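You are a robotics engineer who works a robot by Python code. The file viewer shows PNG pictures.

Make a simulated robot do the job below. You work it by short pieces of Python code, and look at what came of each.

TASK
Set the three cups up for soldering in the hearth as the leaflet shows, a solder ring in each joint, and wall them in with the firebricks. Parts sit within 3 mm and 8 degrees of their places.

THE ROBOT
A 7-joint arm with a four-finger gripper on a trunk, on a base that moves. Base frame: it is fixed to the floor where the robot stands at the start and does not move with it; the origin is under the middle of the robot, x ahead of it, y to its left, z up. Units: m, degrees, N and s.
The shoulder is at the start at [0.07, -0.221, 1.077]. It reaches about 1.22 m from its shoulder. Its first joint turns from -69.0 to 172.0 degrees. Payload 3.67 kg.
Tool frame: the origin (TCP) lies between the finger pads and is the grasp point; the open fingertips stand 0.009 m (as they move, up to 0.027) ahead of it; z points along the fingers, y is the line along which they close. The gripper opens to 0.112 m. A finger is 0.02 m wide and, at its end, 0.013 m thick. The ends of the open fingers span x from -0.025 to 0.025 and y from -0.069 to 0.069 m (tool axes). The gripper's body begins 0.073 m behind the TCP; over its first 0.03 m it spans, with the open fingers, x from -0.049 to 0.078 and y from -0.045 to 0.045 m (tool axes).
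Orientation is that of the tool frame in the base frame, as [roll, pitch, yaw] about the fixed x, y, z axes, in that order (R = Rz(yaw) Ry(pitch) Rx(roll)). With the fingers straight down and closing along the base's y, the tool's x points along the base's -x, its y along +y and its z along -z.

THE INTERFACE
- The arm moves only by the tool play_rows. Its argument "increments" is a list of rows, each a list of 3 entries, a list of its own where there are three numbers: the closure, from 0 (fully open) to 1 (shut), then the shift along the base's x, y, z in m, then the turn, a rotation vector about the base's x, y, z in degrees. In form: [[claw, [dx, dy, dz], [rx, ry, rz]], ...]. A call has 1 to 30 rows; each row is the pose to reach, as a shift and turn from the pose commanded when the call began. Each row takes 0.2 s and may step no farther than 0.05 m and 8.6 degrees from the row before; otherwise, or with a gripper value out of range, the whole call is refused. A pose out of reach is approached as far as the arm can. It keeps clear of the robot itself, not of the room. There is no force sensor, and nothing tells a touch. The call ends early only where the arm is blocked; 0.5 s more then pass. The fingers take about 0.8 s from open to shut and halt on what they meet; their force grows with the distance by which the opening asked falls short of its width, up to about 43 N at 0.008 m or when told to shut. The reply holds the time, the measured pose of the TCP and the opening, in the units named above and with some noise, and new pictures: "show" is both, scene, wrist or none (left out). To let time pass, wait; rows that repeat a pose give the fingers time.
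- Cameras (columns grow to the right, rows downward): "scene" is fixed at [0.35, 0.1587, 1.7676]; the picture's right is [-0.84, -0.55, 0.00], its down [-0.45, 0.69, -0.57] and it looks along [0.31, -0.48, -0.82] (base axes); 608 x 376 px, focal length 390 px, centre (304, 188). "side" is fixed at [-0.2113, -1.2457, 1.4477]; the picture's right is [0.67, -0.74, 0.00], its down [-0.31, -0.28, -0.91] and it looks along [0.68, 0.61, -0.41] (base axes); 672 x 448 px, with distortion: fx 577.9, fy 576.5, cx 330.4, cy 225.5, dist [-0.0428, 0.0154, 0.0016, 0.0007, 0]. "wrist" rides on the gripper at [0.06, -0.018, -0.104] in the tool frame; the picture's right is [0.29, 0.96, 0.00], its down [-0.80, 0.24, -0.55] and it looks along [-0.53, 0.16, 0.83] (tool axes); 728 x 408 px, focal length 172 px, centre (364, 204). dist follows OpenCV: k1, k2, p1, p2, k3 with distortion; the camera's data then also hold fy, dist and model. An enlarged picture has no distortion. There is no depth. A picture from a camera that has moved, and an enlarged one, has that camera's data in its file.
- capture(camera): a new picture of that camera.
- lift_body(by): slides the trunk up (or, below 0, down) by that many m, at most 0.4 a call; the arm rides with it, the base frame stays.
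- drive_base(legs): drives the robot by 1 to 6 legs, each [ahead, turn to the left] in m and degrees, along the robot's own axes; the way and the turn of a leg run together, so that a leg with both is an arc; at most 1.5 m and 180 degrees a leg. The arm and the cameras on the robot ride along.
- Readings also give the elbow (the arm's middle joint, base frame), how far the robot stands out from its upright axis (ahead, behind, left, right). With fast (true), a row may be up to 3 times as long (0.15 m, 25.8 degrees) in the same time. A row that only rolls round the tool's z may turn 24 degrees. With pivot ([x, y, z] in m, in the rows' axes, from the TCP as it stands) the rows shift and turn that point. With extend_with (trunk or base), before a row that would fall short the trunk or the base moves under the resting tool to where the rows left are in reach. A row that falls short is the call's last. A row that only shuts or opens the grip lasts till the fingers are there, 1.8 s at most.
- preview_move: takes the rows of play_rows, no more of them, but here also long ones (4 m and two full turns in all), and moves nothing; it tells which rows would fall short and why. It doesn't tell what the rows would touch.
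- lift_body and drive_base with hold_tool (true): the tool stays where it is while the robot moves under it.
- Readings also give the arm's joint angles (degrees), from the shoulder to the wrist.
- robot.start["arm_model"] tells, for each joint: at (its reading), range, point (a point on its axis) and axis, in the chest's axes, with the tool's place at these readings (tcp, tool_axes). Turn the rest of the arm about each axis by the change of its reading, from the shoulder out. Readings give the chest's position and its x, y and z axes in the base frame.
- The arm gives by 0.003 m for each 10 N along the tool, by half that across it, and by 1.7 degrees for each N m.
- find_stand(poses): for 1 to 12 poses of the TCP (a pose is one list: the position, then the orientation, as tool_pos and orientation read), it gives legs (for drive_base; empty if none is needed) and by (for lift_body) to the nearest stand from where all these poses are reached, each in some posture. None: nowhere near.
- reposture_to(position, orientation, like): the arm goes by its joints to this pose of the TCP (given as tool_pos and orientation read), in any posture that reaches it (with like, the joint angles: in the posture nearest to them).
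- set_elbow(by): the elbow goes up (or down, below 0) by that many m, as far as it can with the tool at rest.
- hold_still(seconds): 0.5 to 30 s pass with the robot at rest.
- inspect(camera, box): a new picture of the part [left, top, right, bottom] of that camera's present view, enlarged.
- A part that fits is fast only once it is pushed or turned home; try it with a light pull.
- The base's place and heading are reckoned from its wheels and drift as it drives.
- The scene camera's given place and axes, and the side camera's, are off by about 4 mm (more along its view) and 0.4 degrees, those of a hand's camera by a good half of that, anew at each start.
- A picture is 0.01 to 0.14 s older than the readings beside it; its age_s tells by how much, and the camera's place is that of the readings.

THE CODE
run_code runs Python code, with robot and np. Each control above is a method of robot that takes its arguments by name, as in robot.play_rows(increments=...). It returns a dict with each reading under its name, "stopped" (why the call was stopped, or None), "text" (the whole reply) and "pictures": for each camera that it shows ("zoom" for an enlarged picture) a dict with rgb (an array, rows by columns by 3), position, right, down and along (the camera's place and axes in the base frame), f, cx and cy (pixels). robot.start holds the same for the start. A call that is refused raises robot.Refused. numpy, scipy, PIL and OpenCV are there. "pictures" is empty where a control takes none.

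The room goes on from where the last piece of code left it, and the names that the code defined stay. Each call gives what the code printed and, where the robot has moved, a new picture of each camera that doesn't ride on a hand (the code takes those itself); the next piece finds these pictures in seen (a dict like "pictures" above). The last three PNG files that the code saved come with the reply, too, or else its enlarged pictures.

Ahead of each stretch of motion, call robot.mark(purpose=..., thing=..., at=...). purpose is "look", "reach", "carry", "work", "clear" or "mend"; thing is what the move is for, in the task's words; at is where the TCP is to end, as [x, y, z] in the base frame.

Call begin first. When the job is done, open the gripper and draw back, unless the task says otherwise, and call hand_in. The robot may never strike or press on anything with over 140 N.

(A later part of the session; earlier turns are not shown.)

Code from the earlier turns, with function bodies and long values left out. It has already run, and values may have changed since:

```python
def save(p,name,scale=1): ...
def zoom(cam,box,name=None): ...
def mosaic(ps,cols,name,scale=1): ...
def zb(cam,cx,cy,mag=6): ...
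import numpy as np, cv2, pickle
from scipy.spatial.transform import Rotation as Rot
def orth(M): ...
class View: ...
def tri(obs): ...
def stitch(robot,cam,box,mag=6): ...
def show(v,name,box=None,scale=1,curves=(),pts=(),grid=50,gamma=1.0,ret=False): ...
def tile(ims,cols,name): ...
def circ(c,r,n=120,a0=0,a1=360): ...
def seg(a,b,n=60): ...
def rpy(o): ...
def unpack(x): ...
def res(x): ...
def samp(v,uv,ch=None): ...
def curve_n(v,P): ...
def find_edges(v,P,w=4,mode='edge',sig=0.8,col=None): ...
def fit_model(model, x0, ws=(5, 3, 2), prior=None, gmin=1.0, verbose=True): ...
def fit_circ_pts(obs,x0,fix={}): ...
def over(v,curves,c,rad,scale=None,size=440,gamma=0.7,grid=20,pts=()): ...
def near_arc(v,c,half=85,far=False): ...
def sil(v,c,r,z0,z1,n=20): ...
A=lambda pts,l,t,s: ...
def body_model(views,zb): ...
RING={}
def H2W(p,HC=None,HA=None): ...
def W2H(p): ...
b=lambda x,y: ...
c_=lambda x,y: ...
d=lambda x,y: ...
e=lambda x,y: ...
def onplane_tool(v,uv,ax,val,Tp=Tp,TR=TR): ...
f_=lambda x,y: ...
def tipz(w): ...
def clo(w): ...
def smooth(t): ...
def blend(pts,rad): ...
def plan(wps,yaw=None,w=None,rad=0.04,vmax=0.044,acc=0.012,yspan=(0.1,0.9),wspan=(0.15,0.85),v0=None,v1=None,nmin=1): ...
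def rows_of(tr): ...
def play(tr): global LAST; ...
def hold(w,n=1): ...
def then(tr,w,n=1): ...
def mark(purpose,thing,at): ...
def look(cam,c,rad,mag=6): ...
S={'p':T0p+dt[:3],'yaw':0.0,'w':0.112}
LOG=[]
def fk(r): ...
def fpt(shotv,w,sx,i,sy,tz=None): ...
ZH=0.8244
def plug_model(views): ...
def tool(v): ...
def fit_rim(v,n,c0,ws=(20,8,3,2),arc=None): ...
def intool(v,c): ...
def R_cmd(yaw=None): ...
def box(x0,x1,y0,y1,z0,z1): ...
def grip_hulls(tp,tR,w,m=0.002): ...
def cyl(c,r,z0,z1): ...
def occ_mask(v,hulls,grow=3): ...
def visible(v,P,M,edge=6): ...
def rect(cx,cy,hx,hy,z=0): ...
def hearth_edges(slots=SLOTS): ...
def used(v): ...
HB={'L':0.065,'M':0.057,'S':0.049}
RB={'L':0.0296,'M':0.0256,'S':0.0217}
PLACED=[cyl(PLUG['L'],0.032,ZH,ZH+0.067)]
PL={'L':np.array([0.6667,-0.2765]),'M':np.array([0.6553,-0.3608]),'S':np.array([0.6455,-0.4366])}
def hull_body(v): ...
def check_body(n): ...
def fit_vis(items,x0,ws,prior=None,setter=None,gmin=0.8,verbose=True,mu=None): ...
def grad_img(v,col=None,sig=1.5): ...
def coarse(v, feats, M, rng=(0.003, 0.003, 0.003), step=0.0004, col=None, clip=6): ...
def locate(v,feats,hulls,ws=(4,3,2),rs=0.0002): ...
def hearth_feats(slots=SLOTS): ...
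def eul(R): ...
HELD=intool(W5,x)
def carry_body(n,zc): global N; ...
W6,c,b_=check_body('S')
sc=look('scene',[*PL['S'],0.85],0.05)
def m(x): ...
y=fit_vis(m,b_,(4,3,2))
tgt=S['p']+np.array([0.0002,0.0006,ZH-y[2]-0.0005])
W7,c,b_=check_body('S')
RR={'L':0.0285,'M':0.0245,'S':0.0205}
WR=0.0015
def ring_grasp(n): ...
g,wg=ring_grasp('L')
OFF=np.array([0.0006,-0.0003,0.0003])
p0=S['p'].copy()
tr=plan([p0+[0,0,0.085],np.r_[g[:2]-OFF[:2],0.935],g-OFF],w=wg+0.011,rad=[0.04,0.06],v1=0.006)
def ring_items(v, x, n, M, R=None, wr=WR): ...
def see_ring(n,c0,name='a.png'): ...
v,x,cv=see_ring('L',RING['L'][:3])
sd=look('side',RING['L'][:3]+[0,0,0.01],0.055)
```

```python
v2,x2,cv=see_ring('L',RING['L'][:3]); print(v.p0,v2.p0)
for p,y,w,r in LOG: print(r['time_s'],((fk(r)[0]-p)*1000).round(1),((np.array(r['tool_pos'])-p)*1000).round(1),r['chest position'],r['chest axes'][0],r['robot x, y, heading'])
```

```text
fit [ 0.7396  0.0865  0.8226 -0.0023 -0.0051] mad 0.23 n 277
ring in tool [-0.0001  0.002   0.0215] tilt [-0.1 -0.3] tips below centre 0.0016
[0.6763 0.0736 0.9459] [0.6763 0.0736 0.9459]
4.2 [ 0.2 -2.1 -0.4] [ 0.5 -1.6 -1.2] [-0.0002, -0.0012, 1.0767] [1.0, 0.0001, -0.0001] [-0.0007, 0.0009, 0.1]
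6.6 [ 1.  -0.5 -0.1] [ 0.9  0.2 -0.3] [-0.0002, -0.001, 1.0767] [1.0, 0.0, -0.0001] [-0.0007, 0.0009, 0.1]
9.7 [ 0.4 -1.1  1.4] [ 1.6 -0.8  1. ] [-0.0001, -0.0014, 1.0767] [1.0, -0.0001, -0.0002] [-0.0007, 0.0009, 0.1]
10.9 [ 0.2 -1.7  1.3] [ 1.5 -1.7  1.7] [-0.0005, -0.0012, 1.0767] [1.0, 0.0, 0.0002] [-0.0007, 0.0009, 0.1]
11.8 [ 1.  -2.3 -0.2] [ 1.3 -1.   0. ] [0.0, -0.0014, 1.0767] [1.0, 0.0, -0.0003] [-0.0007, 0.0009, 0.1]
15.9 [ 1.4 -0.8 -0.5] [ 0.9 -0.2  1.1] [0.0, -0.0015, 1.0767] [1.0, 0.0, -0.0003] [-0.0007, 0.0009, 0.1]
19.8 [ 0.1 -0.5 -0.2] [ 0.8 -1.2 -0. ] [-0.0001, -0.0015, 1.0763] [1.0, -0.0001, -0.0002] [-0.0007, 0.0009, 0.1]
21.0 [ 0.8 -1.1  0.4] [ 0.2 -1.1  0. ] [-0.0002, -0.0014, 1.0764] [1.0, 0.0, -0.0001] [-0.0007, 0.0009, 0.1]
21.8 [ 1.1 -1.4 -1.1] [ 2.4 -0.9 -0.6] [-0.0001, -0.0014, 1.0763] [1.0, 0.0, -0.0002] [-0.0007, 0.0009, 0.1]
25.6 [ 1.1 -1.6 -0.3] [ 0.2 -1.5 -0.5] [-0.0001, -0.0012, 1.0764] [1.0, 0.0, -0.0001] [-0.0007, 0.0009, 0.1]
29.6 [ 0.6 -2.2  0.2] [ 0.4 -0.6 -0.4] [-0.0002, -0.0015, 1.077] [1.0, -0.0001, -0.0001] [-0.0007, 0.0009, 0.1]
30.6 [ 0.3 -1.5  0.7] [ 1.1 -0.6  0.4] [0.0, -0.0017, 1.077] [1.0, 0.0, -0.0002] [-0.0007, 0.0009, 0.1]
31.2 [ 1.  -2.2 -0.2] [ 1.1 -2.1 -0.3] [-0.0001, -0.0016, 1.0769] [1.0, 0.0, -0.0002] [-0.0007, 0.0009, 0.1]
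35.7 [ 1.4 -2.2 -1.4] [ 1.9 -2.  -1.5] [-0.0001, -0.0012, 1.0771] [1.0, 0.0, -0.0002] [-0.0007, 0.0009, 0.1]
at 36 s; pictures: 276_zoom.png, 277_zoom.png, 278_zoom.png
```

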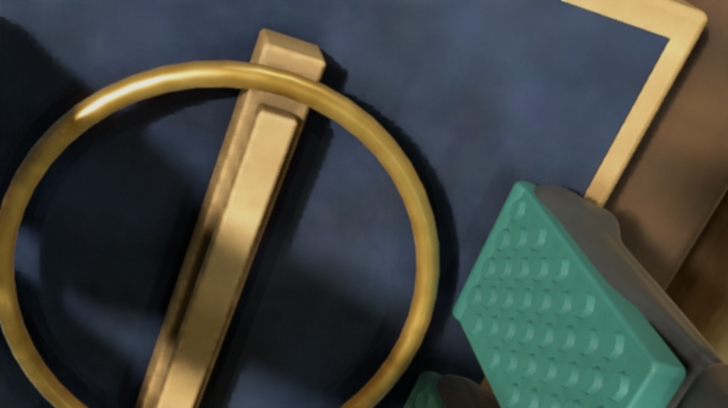

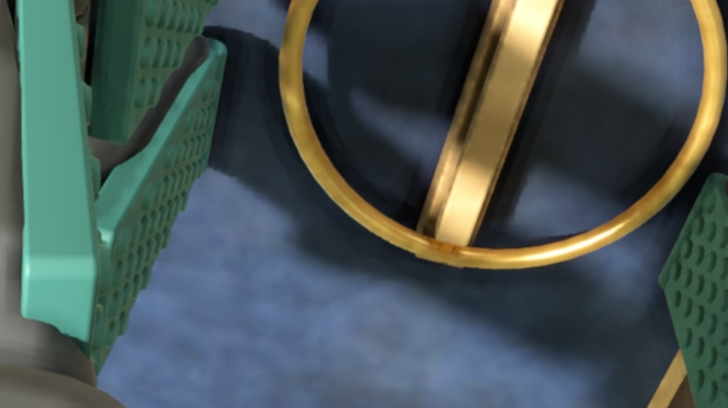

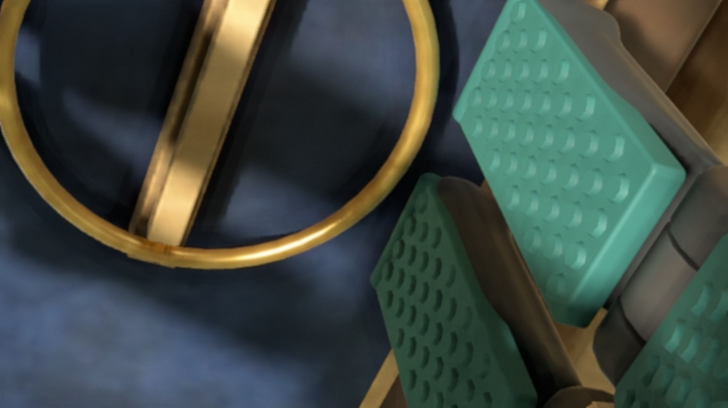

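```python
tgt=S['p']+np.array([0.0002,0.0017,0.0])
mark('reach','large solder ring',tgt)
r=play([(tgt,S['yaw'],0.063),(tgt,S['yaw'],0.0545)])
v,x,cv=see_ring('L',x[:3]); HELD=intool(v,x[:3])
sd=look('side',RING['L'][:3]+[0,0,0.01],0.055)
tile([show(v,None,curves=cv,ret=True,scale=0.8),show(sd,None,ret=True,scale=2.7)],2,'a.png')
```

```text
t 36.2 rows 2 cmd [0.7377 0.0856 0.8437] yaw -7.5 w 0.0545 | meas-cmd mm [ 1.2 -1.2 -0.4] [179.9, 0.1, 172.3] w 0.0581 J [135.6, -14.9, 20.1, 94.1, -6.2, -39.6, 37.0]
fit [ 0.7378  0.0849  0.8218 -0.0138  0.0004] mad 0.03 n 216
ring in tool [-0.0002 -0.0001  0.021 ] tilt [-0.8  0. ] tips below centre 0.0038
at 36 s; pictures: scene, side, a.png
```

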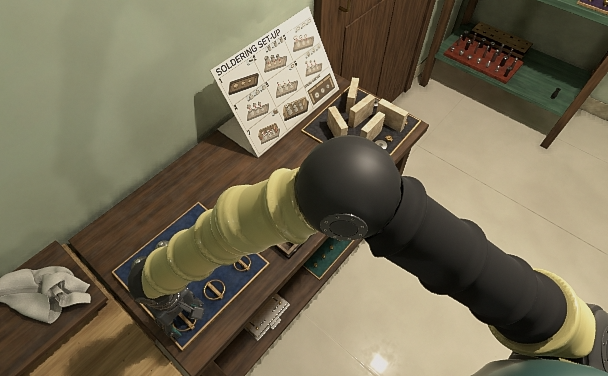

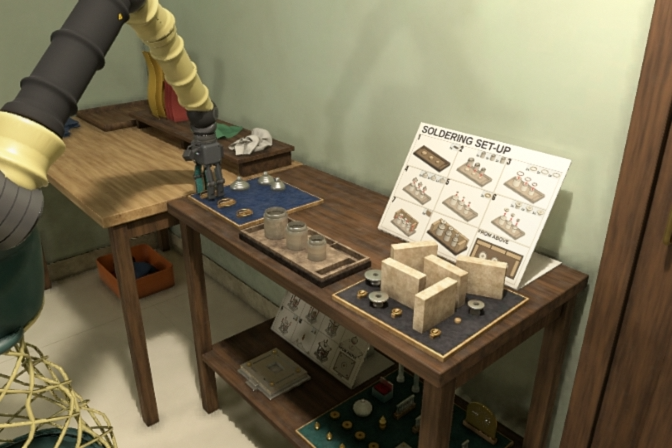

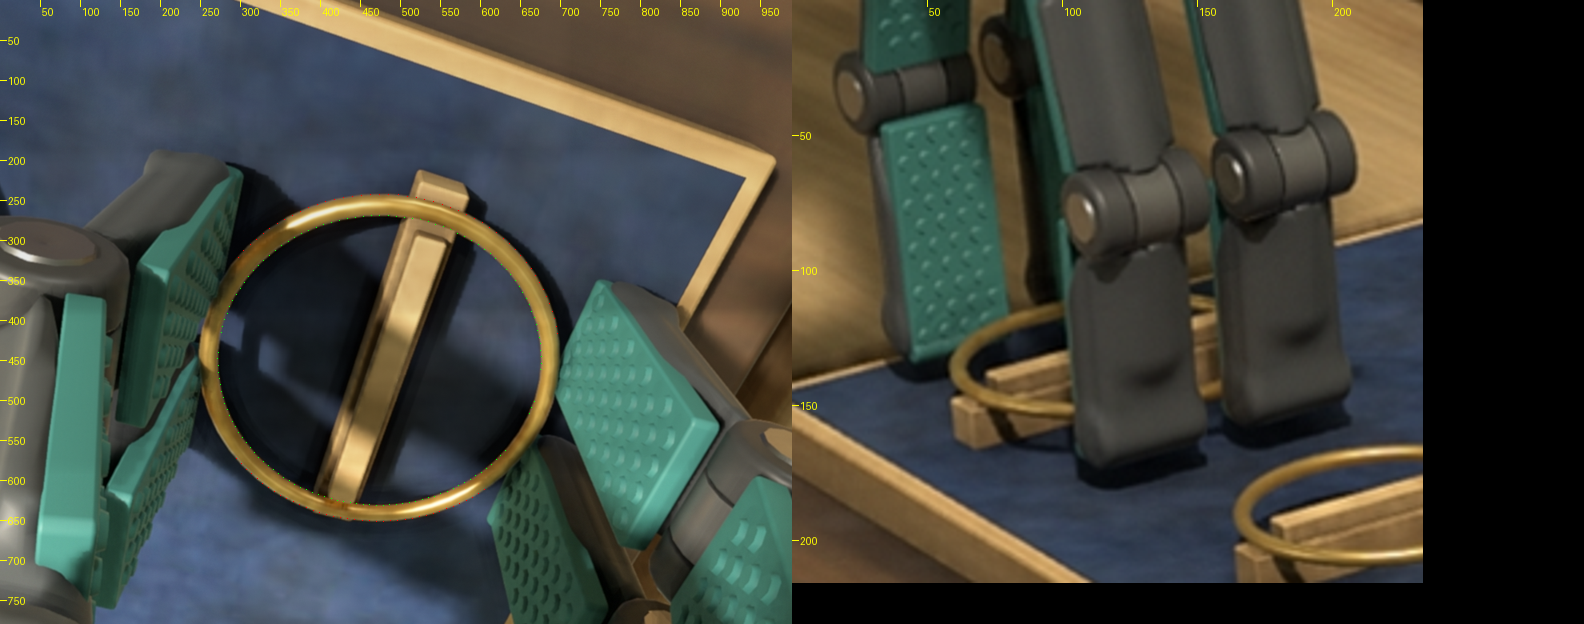

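```python
RN={'L':0.0257,'M':0.0217,'S':0.0178}; RI={'L':0.0248,'M':0.0208,'S':0.0168}
AX={'L':np.array([0.6668,-0.2774]),'M':np.array([0.6561,-0.3615]),'S':np.array([0.6453,-0.4367])}
sd=look('side',[[*AX[n],0.86] for n in 'LMS'],0.045); cv=[]
for n in 'LMS':
    def m(x):
        return [(sd,circ([x[0],x[1],ZH+HB[n]],RN[n],50,*near_arc(sd,x,75,True)),'edge',None)]+[(sd,q,'edge',None) for q in sil(sd,x,RB[n],ZH+0.02,ZH+HB[n]-0.012)]
    y=fit_vis(m,AX[n],(3,2),prior=[0.001,0.001]); cv+=used(sd)
show(sd,'b.png',scale=2,curves=cv)
OFFH=np.array([0.0005,-0.0009,-0.0002]); NAME={'L':'large','M':'medium','S':'small'}
def carry_ring(n):
    tgt=np.array([*AX[n],ZH+HB[n]+0.0065])-R_cmd()@HELD-OFFH
    mark('carry',NAME[n]+' solder ring',tgt-[0,0,0.012])
    zt=max(tgt[2]+0.045,0.889+0.026+0.035)
    play(plan([np.r_[S['p'][:2],zt-0.02],np.r_[tgt[:2],zt],tgt],rad=[0.07,0.03],v1=0.005,v0=0.009))
def see_ring_on(n,name='a.png'):
    v=stitch(robot,'wrist',[285,105,450,255]); tp,tR=tool(v); hs=grip_hulls(tp,tR,LAST['gripper_width'],0.001); M=occ_mask(v,hs,4)
    c0=tp+tR@HELD
    x=fit_vis(lambda x:ring_items(v,x,n,M),np.r_[c0,0,0],(6,3,2),prior=[1,1,1,0.02,0.02]); cv=used(v)
    print('ring in tool',intool(v,x[:3]),'tilt',np.degrees(x[3:]).round(1))
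    a=np.linspace(0,2*np.pi,60); rp=circ(x[:3],RR[n],60)
    M2=M|occ_mask(v,[np.r_[box(-1,1,-1,1,-1,1)*0.0013+rp[i],box(-1,1,-1,1,-1,1)*0.0013+rp[i+1]] for i in range(59)],2)
    c1=np.array([*AX[n],ZH+HB[n]])
    it=lambda y:[(v,circ(y,RI[n],160),'-',M2),(v,circ(y,RN[n],60,*near_arc(v,y,70,True)),'+',M2)]
    d=coarse(v,[(q[1],q[2]) for q in it(c1)],M2)
    y=fit_vis(it,c1+d,(4,3,2)); cv+=used(v)
    print('rim-ring mm',((y-x[:3])*1000).round(2),' rim seen - model',((y-c1)*1000).round(1),'tool-cmd',((tp-(y-c1)-S['p'])*1000).round(1))
    sd=look('side',c1+[0,0,0.005],0.05)
    tile([show(v,None,curves=cv,ret=True,scale=0.85),show(sd,None,ret=True,scale=2.2)],2,name)
    return v,x,y
carry_ring('L')
v,x,y=see_ring_on('L')
```

```text
fit [ 0.6671 -0.2769] mad 0.21 n 87
fit [ 0.6565 -0.3607] mad 0.17 n 88
fit [ 0.6456 -0.4357] mad 0.17 n 82
t 40.3 rows 18 cmd [ 0.6662 -0.2764  0.9171] yaw -7.5 w 0.0545 | meas-cmd mm [ 1.  -1.9 -1.8] [-179.9, 0.0, 172.4] w 0.0581 J [150.2, 11.6, 1.9, 114.6, -18.4, -36.9, 18.4]
fit [ 0.6659 -0.2768  0.896  -0.015   0.0106] mad 0.47 n 207
ring in tool [-0.0001 -0.0003  0.0206] tilt [-0.9  0.6]
fit [ 0.6672 -0.2768  0.8877] mad 0.29 n 123
rim-ring mm [ 1.29 -0.03 -8.37]  rim seen - model [ 0.4  0.6 -1.7] tool-cmd [-0.7 -0.7  1.2]
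at 40 s; pictures: scene, side, b.png, a.png
```

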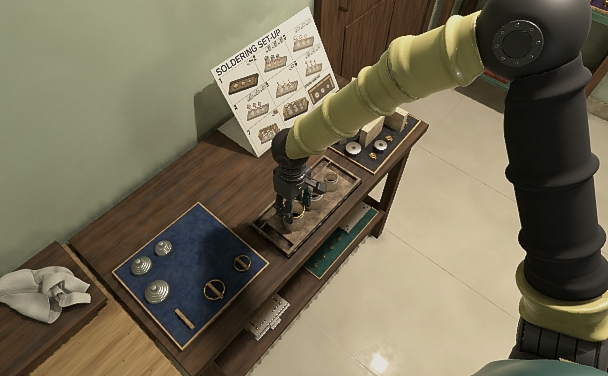

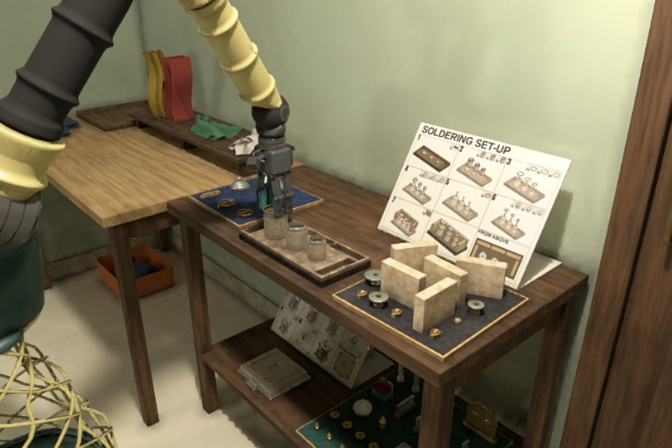

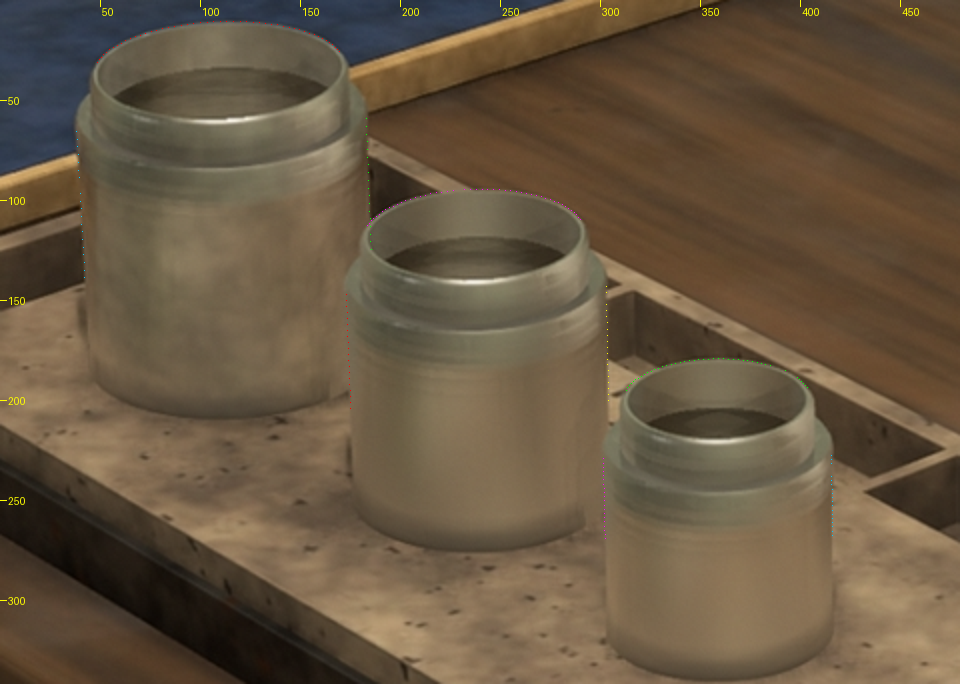

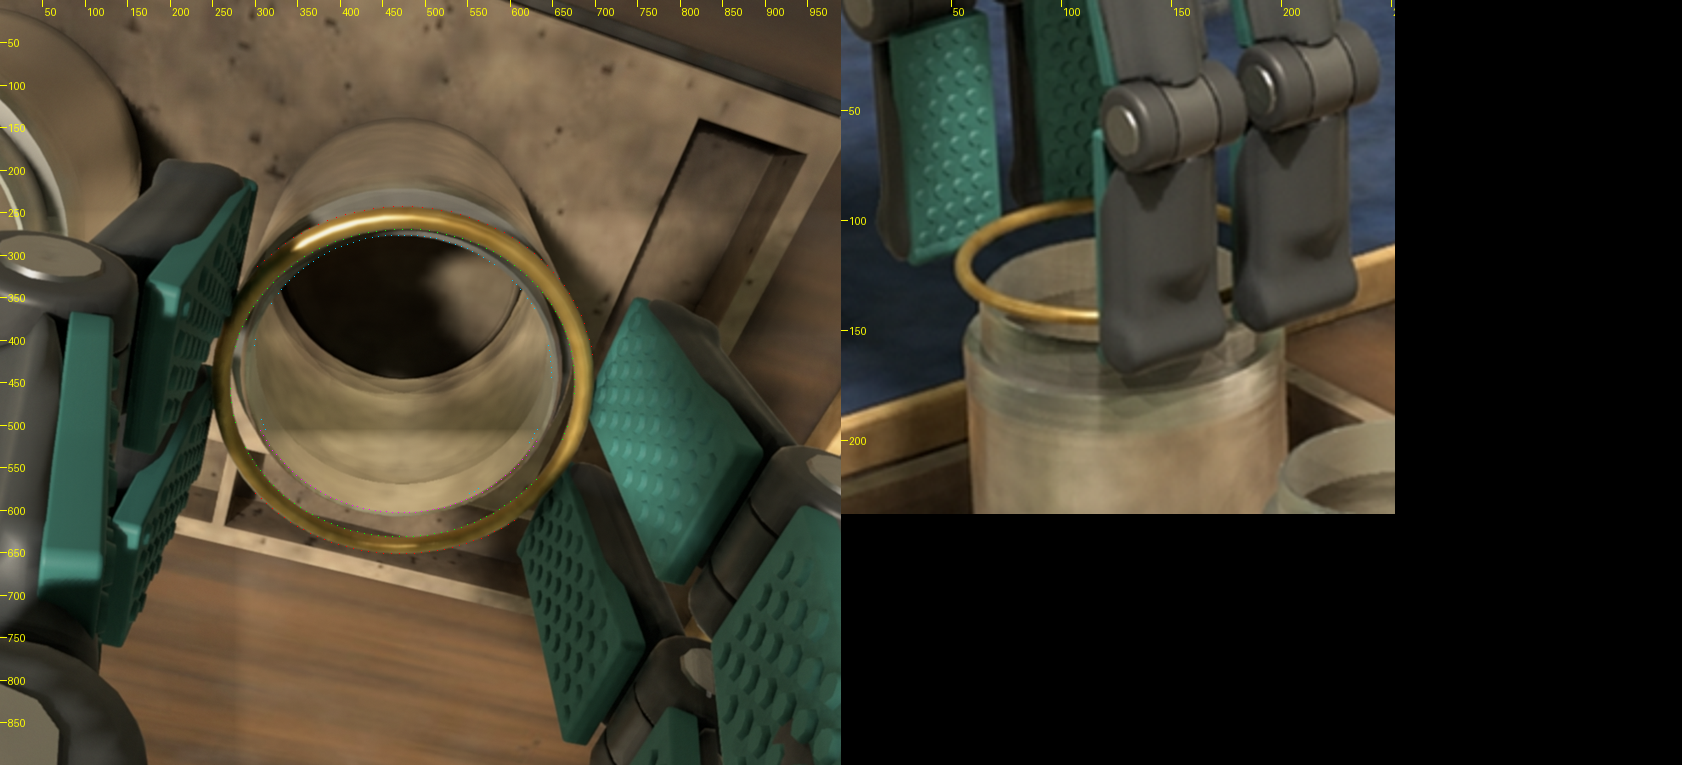

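```python
def ring_hulls(c,r,wr=0.0015):
    rp=circ(c,r,60); b=box(-1,1,-1,1,-1,1)*wr*0.85
    return [np.r_[b+rp[i],b+rp[i+1]] for i in range(59)]
def joint_ring(n,v,name='a.png',seat=False):
    v.extra=np.zeros(6); tp,tR=tool(v); w=LAST['gripper_width']
    c1=np.array([*AX[n],ZH+HB[n]])
    sd=look('side',c1+[0,0,0.0],0.05)
    M=occ_mask(v,grip_hulls(tp,tR,w,0.001),4); c0=tp+tR@HELD
    M2=M|occ_mask(v,ring_hulls(c0,RR[n]),2)
    it=lambda y:[(v,circ(y,RI[n],160),'-',M2),(v,circ(y,RN[n],60,*near_arc(v,y,70,True)),'+',M2)]
    d=coarse(v,[(q[1],q[2]) for q in it(c1)],M2); y=fit_vis(it,c1+d,(4,3,2),verbose=False); t0=c1-y
    hs=grip_hulls(tp+t0,tR,w,0.001); ps,_=sd.pose()
    front=[h for h in hs if (h.mean(0)-tp)@tR[:,1]*np.sign((ps-tp)@tR[:,1])>0.005]
    Ms=occ_mask(sd,front+([cyl(c1,RN[n],c1[2]-0.004,c1[2])] if False else []),3); Ms2=occ_mask(sd,hs,3)|occ_mask(sd,ring_hulls(c0+t0,RR[n]),3)
    def st(x): v.extra=np.r_[v.R0@x[:3],0,0,0]
    def items(x):
        cr=np.r_[c0+x[:3]+x[3:6],x[6:8]]; cb=np.r_[x[8:10],c1[2]]
        return ring_items(v,cr,n,M)+it(cb)+ring_items(sd,cr,n,Ms)+[(sd,circ(cb,RN[n],50,*near_arc(sd,cb,75,True)),'edge',Ms2)]+[(sd,q,'edge',Ms2) for q in sil(sd,cb,RB[n],c1[2]-0.035,c1[2]-0.011,30)]
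    x=fit_vis(items,np.r_[t0,0,0,0,0,0,AX[n]],(4,3,2,1.5),prior=[.002]*3+[.0003]*3+[.02]*2+[.0004]*2,setter=st)
    cr=c0+x[:3]+x[3:6]; cb=np.r_[x[8:10],c1[2]]
    print('rim-ring mm',((cb-cr)*1000).round(2),'ring in tool',intool(v,cr),'tilt',np.degrees(x[6:8]).round(1),'axis',cb[:2],'tool-cmd',((tool(v)[0]-S['p'])*1000).round(1))
    tile([show(v,None,curves=used(v),ret=True,scale=0.8),show(sd,None,curves=used(sd),ret=True,scale=2.6)],2,name)
    return cr,cb
cr,cb=joint_ring('L',v)
```

```text
fit [-0.0006 -0.0011  0.0014  0.0002 -0.     -0.0004 -0.0188 -0.0062  0.6664 -0.2778] mad 0.26 n 507
rim-ring mm [ 0.8 -0.1 -7.1] ring in tool [-0.0003 -0.0001  0.0214] tilt [-1.1 -0.4] axis [ 0.6664 -0.2778] tool-cmd [-0.9 -1.2  0.8]
at 40 s; pictures: a.png
```

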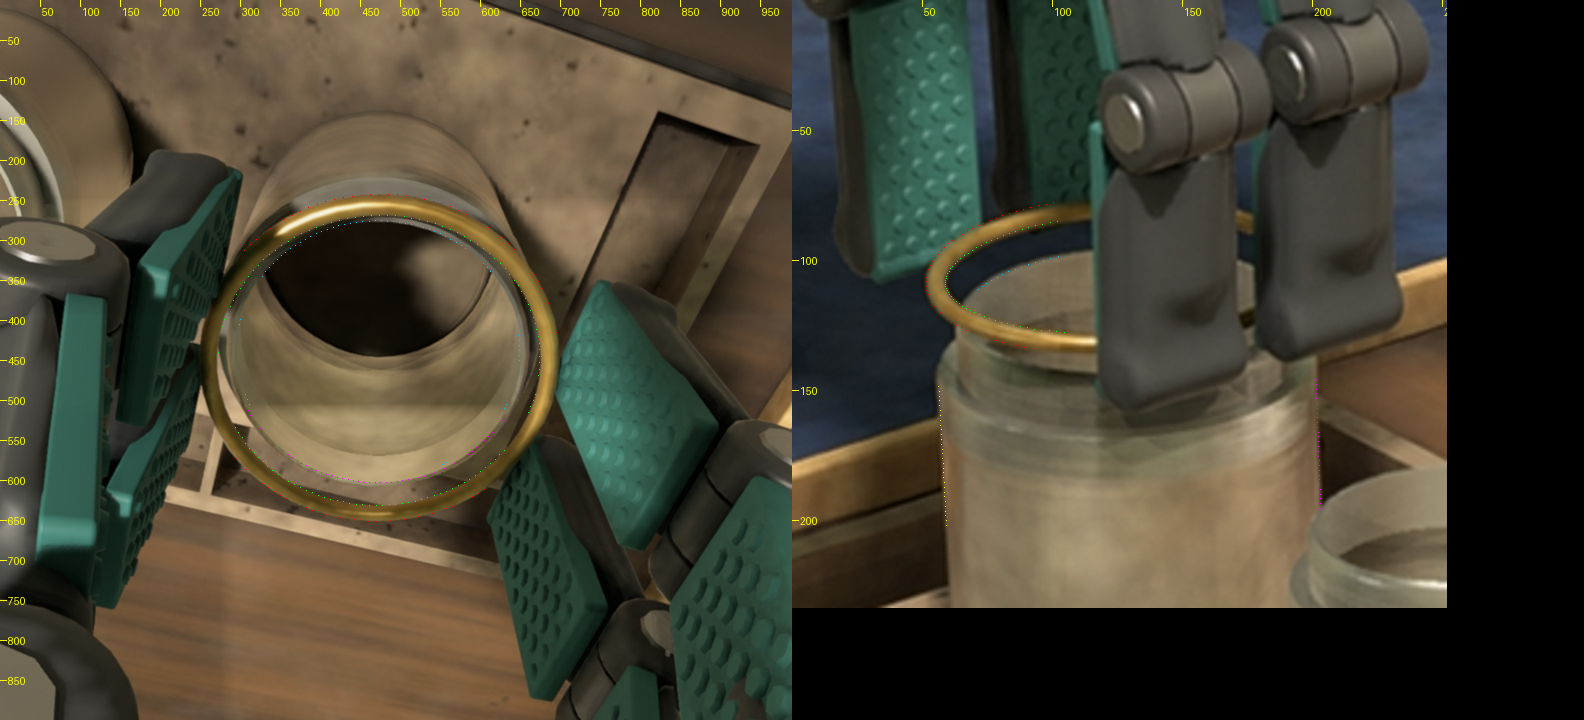

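```python
AX['L']=np.array([0.6666,-0.2776])
tgt=S['p']+np.array([0.0005,0.0001,(cb-cr)[2]-0.0050])
mark('carry','large solder ring',tgt)
r=play(plan([tgt],acc=0.003))
v=stitch(robot,'wrist',[285,105,450,255]); cr,cb=joint_ring('L',v)
```

```text
t 41.3 rows 4 cmd [ 0.6667 -0.2763  0.905 ] yaw -7.5 w 0.0545 | meas-cmd mm [ 2.   0.3 -0.9] [180.0, 0.0, 172.4] w 0.0581 J [149.1, 11.5, 1.7, 114.6, -18.5, -35.7, 18.4]
fit [-0.0005 -0.0001  0.0008 -0.     -0.0001  0.0001 -0.0085  0.0052  0.6667 -0.2773] mad 0.28 n 338
rim-ring mm [-0.33 -0.01  5.21] ring in tool [-0.0002 -0.0002  0.0209] tilt [-0.5  0.3] axis [ 0.6667 -0.2773] tool-cmd [ 0.2 -0.8  0.1]
at 41 s; pictures: scene, side, a.png
```

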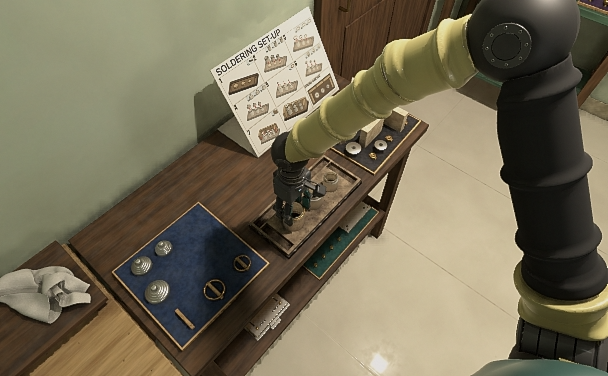

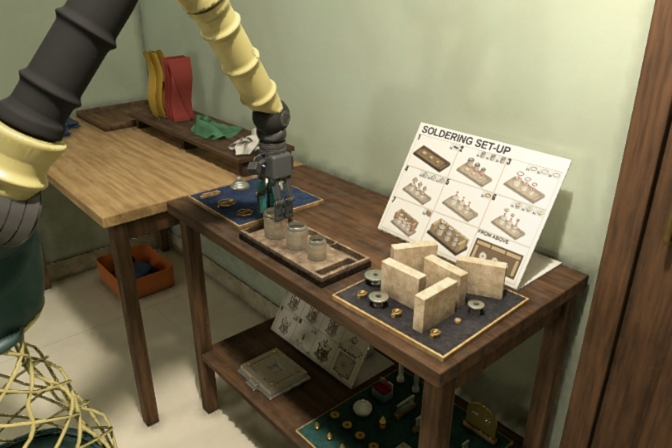

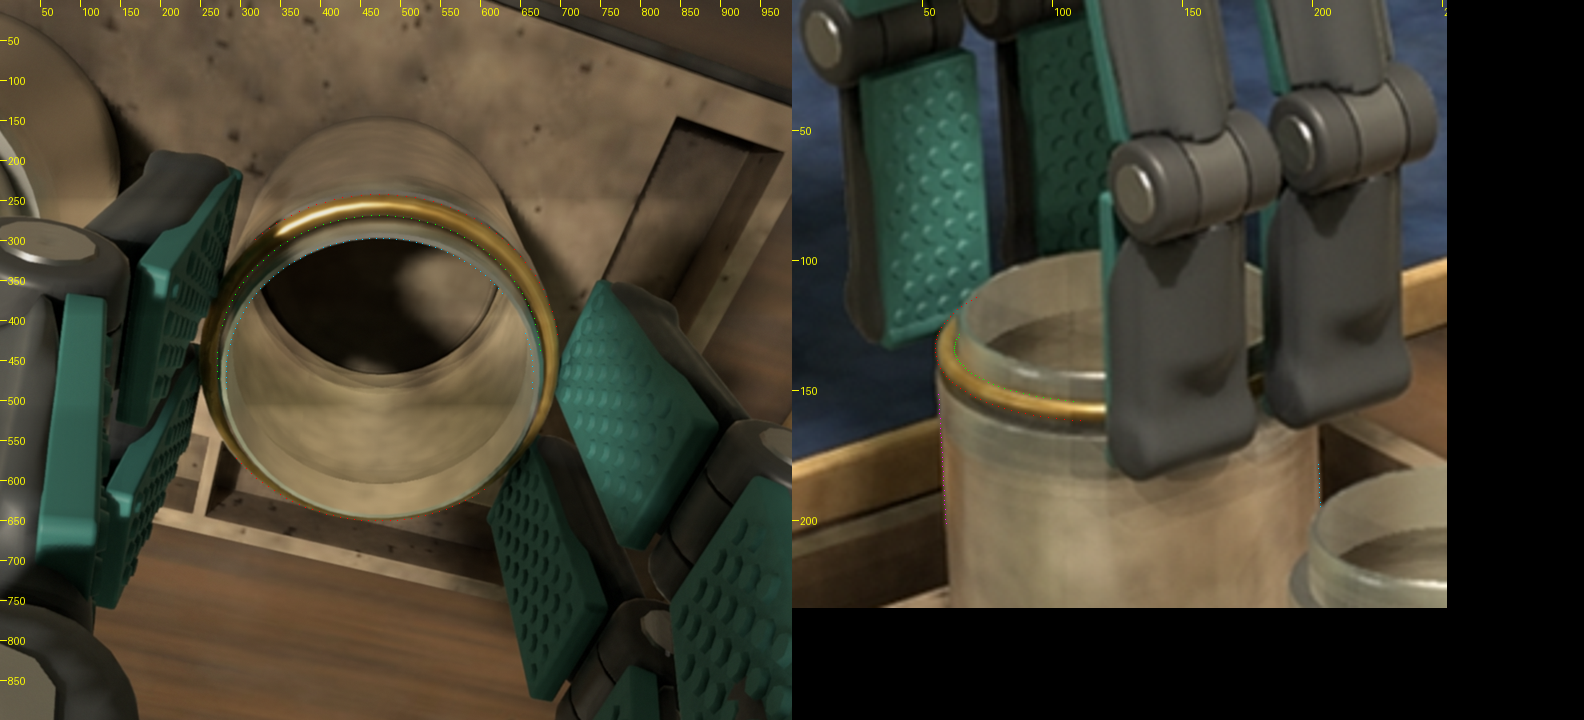

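```python
mark('clear','large solder ring',S['p']+[0,0,0.03])
play(hold(0.067,1))
sd=look('side',[*AX['L'],0.885],0.045); show(sd,'b.png',scale=3)
def reach_ring(n,off):
    g,wg=ring_grasp(n); p0=S['p'].copy()
    mark('reach',NAME[n]+' solder ring',g)
    r=play(plan([np.r_[p0[:2],0.945],np.r_[g[:2]-off[:2],0.915],g-off],w=wg+0.011,rad=[0.03,0.05],v1=0.006))
    v,x,cv=see_ring(n,RING[n][:3]); print('tool-cmd',tool(v)[0]-(x[:3]-RING[n][:3])-S['p'])
    show(v,'a.png',curves=cv,scale=0.8); return v,x,wg
v,x,wg=reach_ring('M',np.array([0.0004,-0.0016,0.0003]))
```

```text
t 41.8 rows 1 cmd [ 0.6667 -0.2763  0.905 ] yaw -7.5 w 0.0670 | meas-cmd mm [ 2.1 -0.  -1.3] [180.0, 0.0, 172.4] w 0.0671 J [149.1, 11.5, 1.7, 114.6, -18.5, -35.7, 18.4]
t 44.9 rows 14 cmd [ 0.7242 -0.0084  0.8446] yaw -7.5 w 0.0612 | meas-cmd mm [ 0.8 -1.7  0.9] [-179.9, -0.2, 172.4] w 0.0613 J [137.7, -8.2, 16.8, 101.6, -9.0, -36.3, 32.8]
fit [ 0.7243 -0.0084  0.8211 -0.0056 -0.0027] mad 0.21 n 280
ring in tool [-0.0012  0.0002  0.0236] tilt [-0.3 -0.2] tips below centre 0.0008
tool-cmd [-0.0007 -0.0015  0.0017]
at 45 s; pictures: scene, side, b.png, a.png
```

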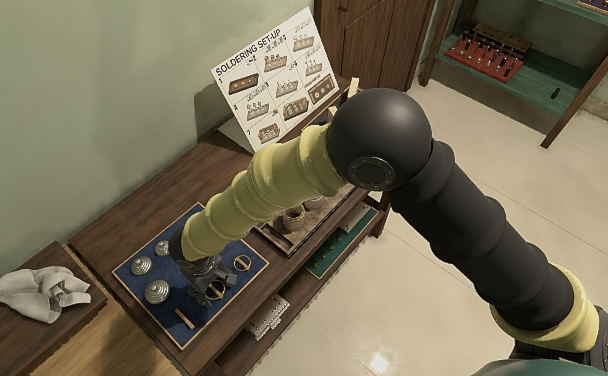

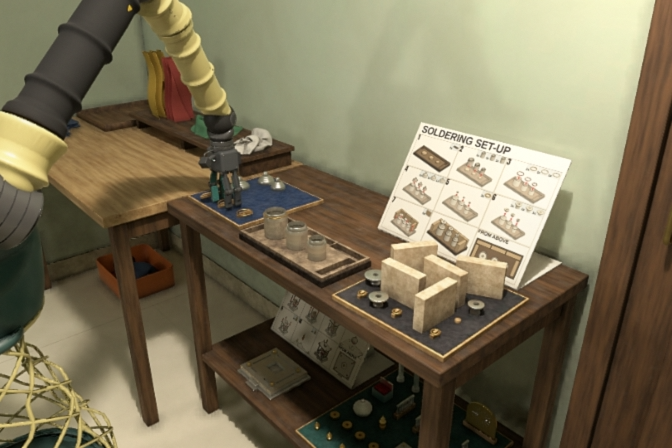

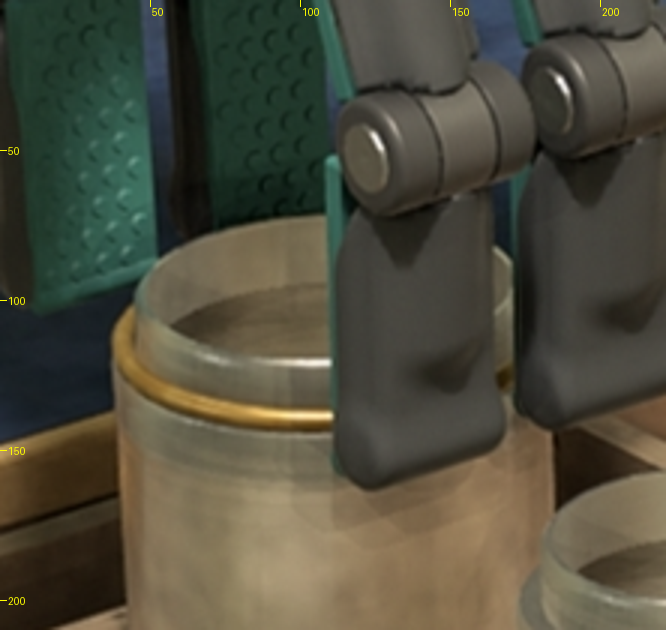

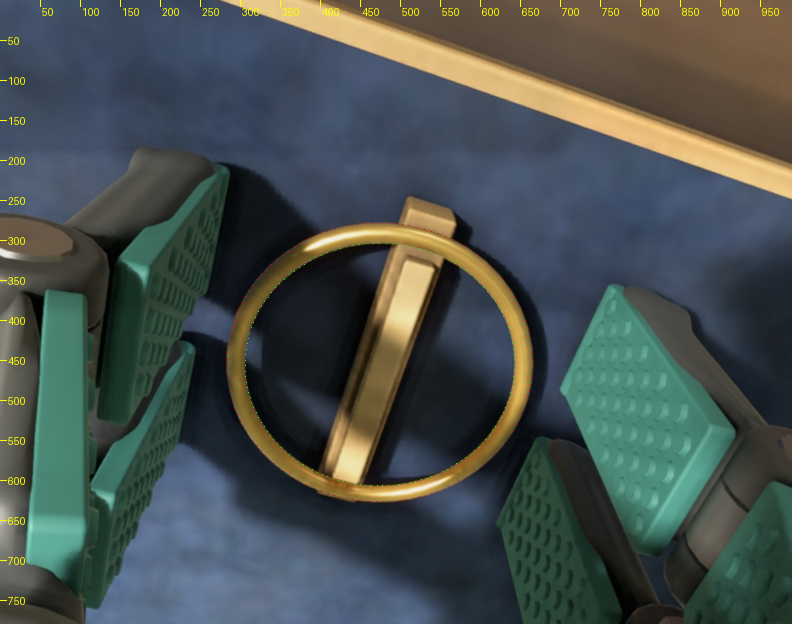

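```python
def grip_ring(n,v,x,wg,below=0.0033,k=0.7):
    global HELD
    e=intool(v,x[:3])-np.array([0,0,tipz(wg)-below]); d=R_cmd()@e*k
    tgt=S['p']+d; print('corr mm',(d*1000).round(1))
    mark('reach',NAME[n]+' solder ring',tgt)
    play([(tgt,S['yaw'],wg+0.005),(tgt,S['yaw'],wg-0.0037)])
    v,x,cv=see_ring(n,x[:3]); HELD=intool(v,x[:3]); show(v,'b.png',curves=cv,scale=0.7)
    assert abs(LAST['gripper_width']-wg)<0.0015 and tipz(wg)-HELD[2]>0.002 and np.abs(x[3:]).max()<0.06
grip_ring('M',v,x,wg)
AX['M']=np.array([0.6561,-0.3613]); AX['S']=np.array([0.6453,-0.4364])
OFFH=np.array([0.0003,-0.0009,0.0])
carry_ring('M')
v=stitch(robot,'wrist',[285,105,450,255]); cr,cb=joint_ring('M',v)
```

```text
corr mm [ 0.9  0.  -0.8]
t 45.4 rows 2 cmd [ 0.7251 -0.0084  0.8437] yaw -7.5 w 0.0465 | meas-cmd mm [ 0.7 -1.4  1.3] [179.8, 0.0, 172.5] w 0.05 J [137.7, -8.1, 16.8, 101.7, -9.0, -35.7, 32.8]
fit [ 0.7253 -0.0082  0.8226  0.0069 -0.0033] mad 0.05 n 220
ring in tool [-0.0002 -0.0001  0.0232] tilt [ 0.4 -0.2] tips below centre 0.0025
t 49.4 rows 18 cmd [ 0.6556 -0.3603  0.9111] yaw -7.5 w 0.0465 | meas-cmd mm [ 1.9 -0.  -0.2] [-179.9, -0.1, 172.5] w 0.05 J [151.2, 17.3, -4.0, 114.1, -22.1, -37.3, 13.4]
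fit [ 0.0018 -0.0002 -0.0003 -0.     -0.      0.      0.0159  0.0081  0.656  -0.3611] mad 0.28 n 443
rim-ring mm [-1.61 -0.41 -6.4 ] ring in tool [-0.0002 -0.0001  0.0232] tilt [0.9 0.5] axis [ 0.656  -0.3611] tool-cmd [ 1.9 -0.2 -0.1]
at 49 s; pictures: scene, side, b.png, a.png
```

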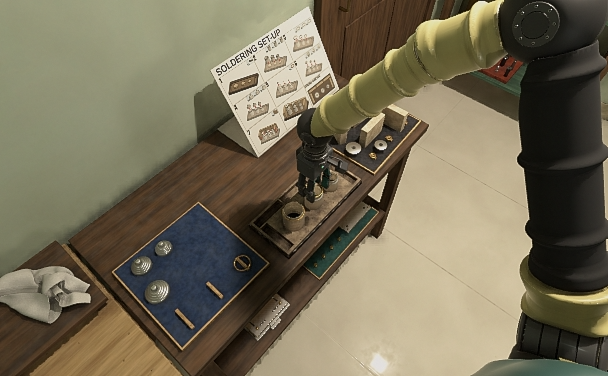

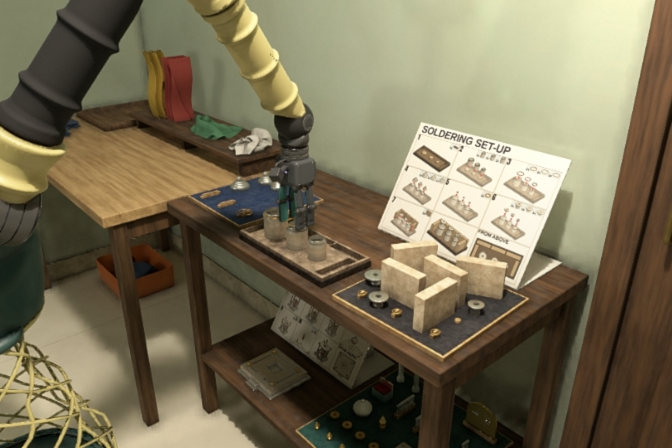

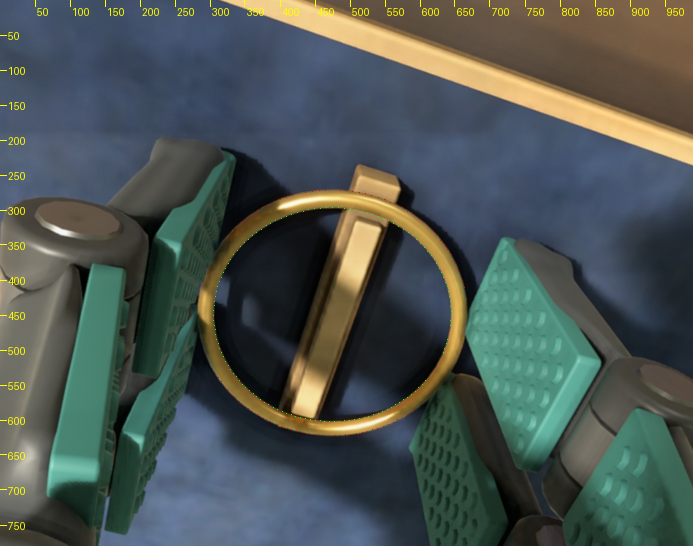

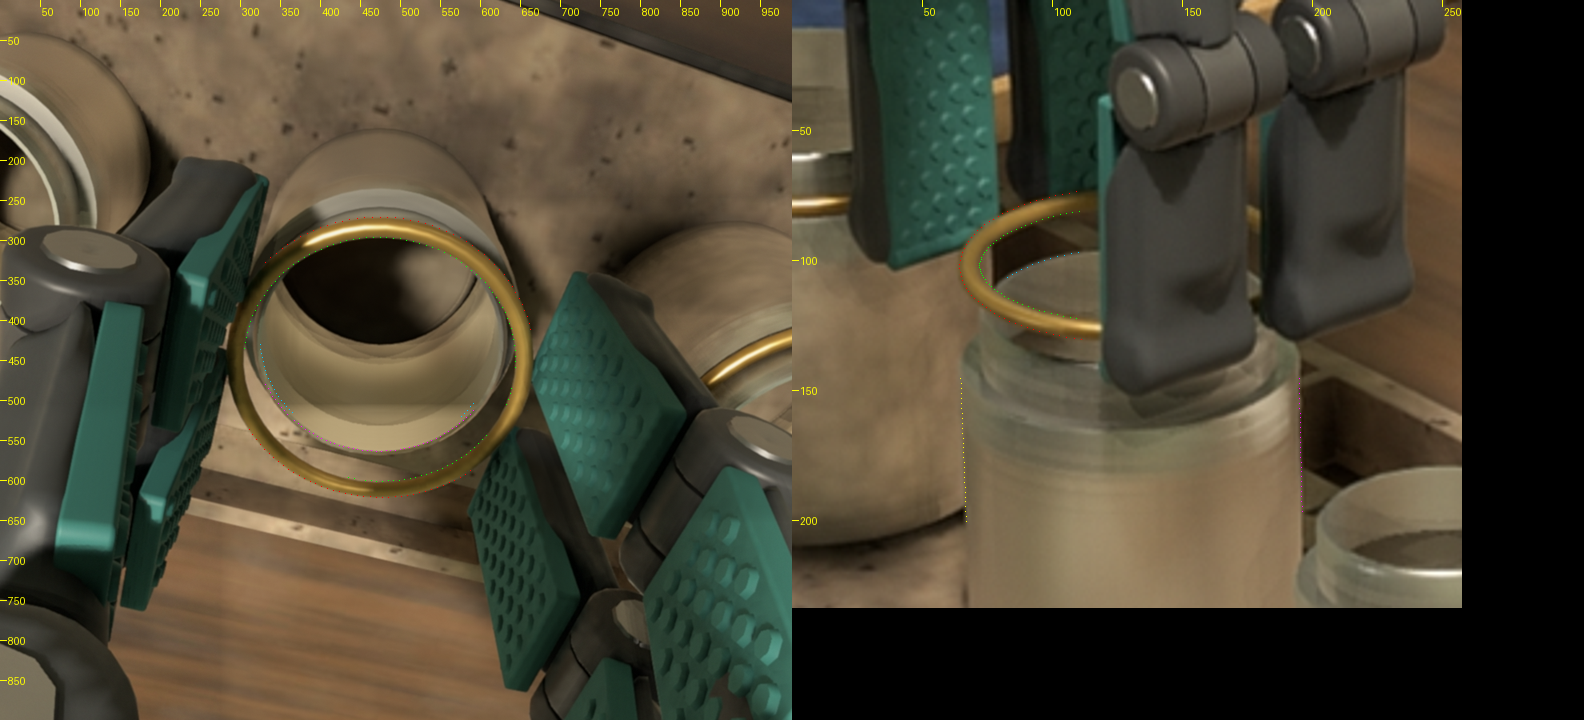

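```python
tgt=S['p']+np.array([-0.0007,-0.0002,-0.0042])
mark('carry','medium solder ring',tgt-[0,0,0.008])
r=play(plan([tgt],acc=0.003))
v=stitch(robot,'wrist',[285,105,450,255]); cr,cb=joint_ring('M',v)
```

```text
t 50.2 rows 3 cmd [ 0.6549 -0.3605  0.9069] yaw -7.5 w 0.0465 | meas-cmd mm [ 0.1 -1.3  1.5] [180.0, -0.1, 172.5] w 0.05 J [150.9, 17.4, -4.1, 114.3, -22.2, -36.9, 13.4]
fit [ 0.     -0.0007  0.001   0.0001 -0.     -0.0004  0.013   0.0011  0.6557 -0.3616] mad 0.29 n 478
rim-ring mm [ 0.56  0.52 -3.04] ring in tool [-0.0003 -0.0001  0.0236] tilt [0.7 0.1] axis [ 0.6557 -0.3616] tool-cmd [-0.1 -1.5  1.2]
at 50 s; pictures: scene, side, a.png
```

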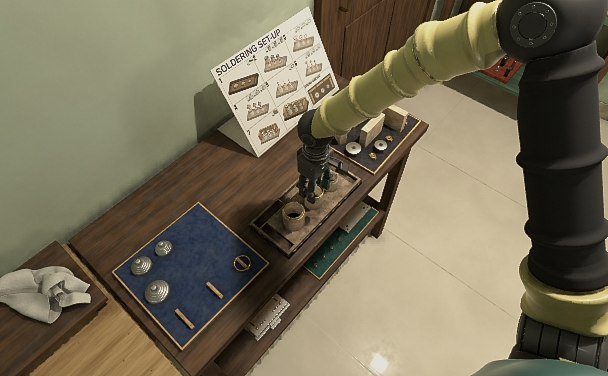

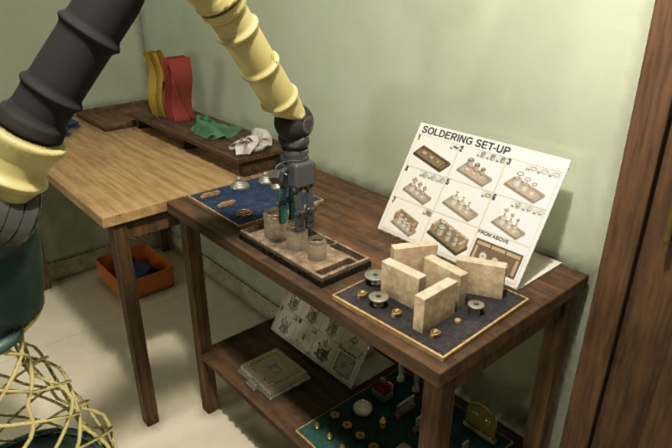

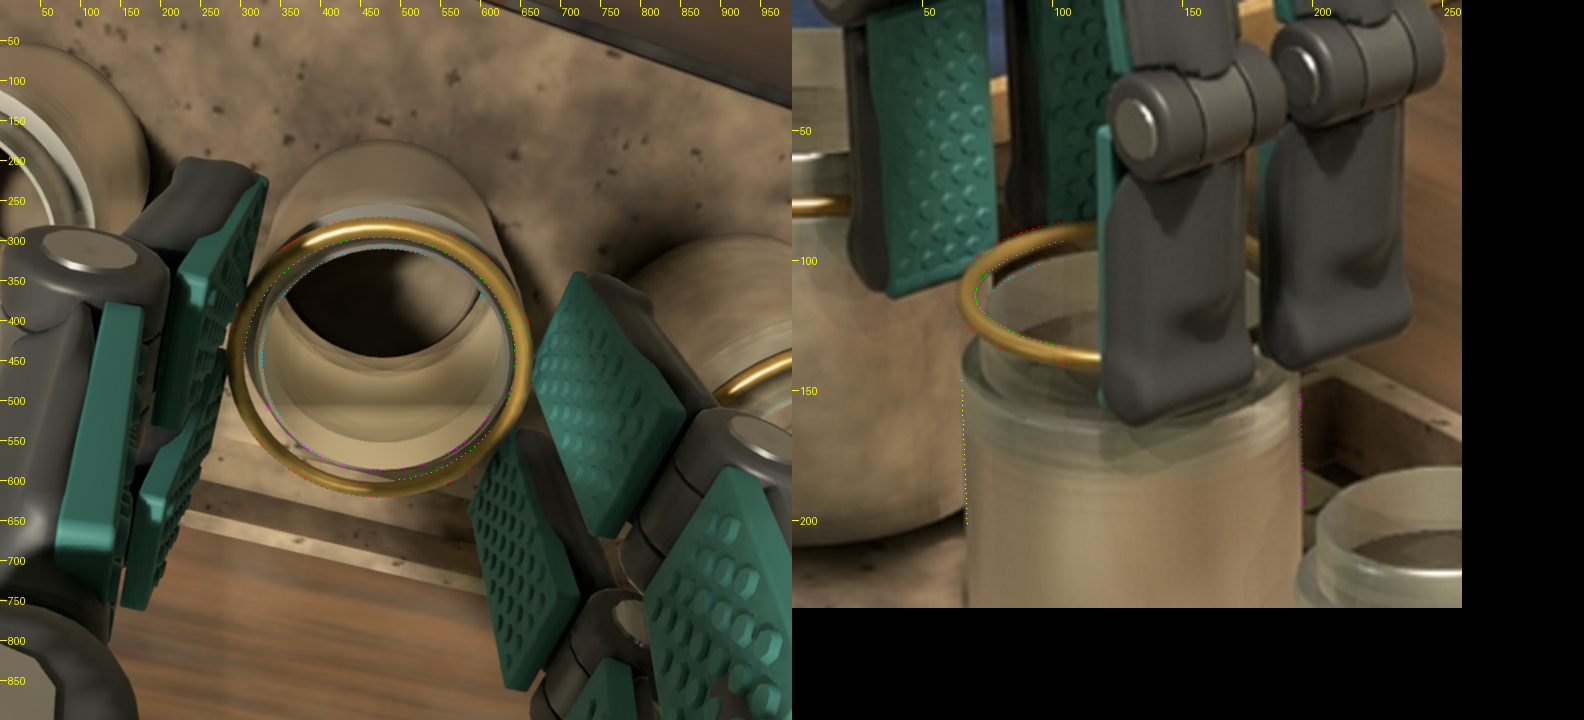

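```python
tgt=np.array([0.6554,-0.3601,0.8988])
mark('carry','medium solder ring',tgt)
r=play(plan([tgt],acc=0.003))
v=stitch(robot,'wrist',[285,105,450,255]); cr,cb=joint_ring('M',v)
```

```text
t 51.2 rows 4 cmd [ 0.6554 -0.3601  0.8988] yaw -7.5 w 0.0465 | meas-cmd mm [ 1.6 -1.  -0.9] [180.0, -0.1, 172.5] w 0.05 J [150.2, 17.3, -4.1, 114.3, -22.3, -36.0, 13.5]
fit [ 0.0014  0.0006 -0.0003 -0.0001 -0.0001  0.0003  0.0207  0.012   0.6562 -0.3609] mad 0.27 n 325
rim-ring mm [0.2  0.27 5.61] ring in tool [-0.0001 -0.0002  0.0229] tilt [1.2 0.7] axis [ 0.6562 -0.3609] tool-cmd [ 0.6 -0.9 -0.1]
at 51 s; pictures: scene, side, a.png
```

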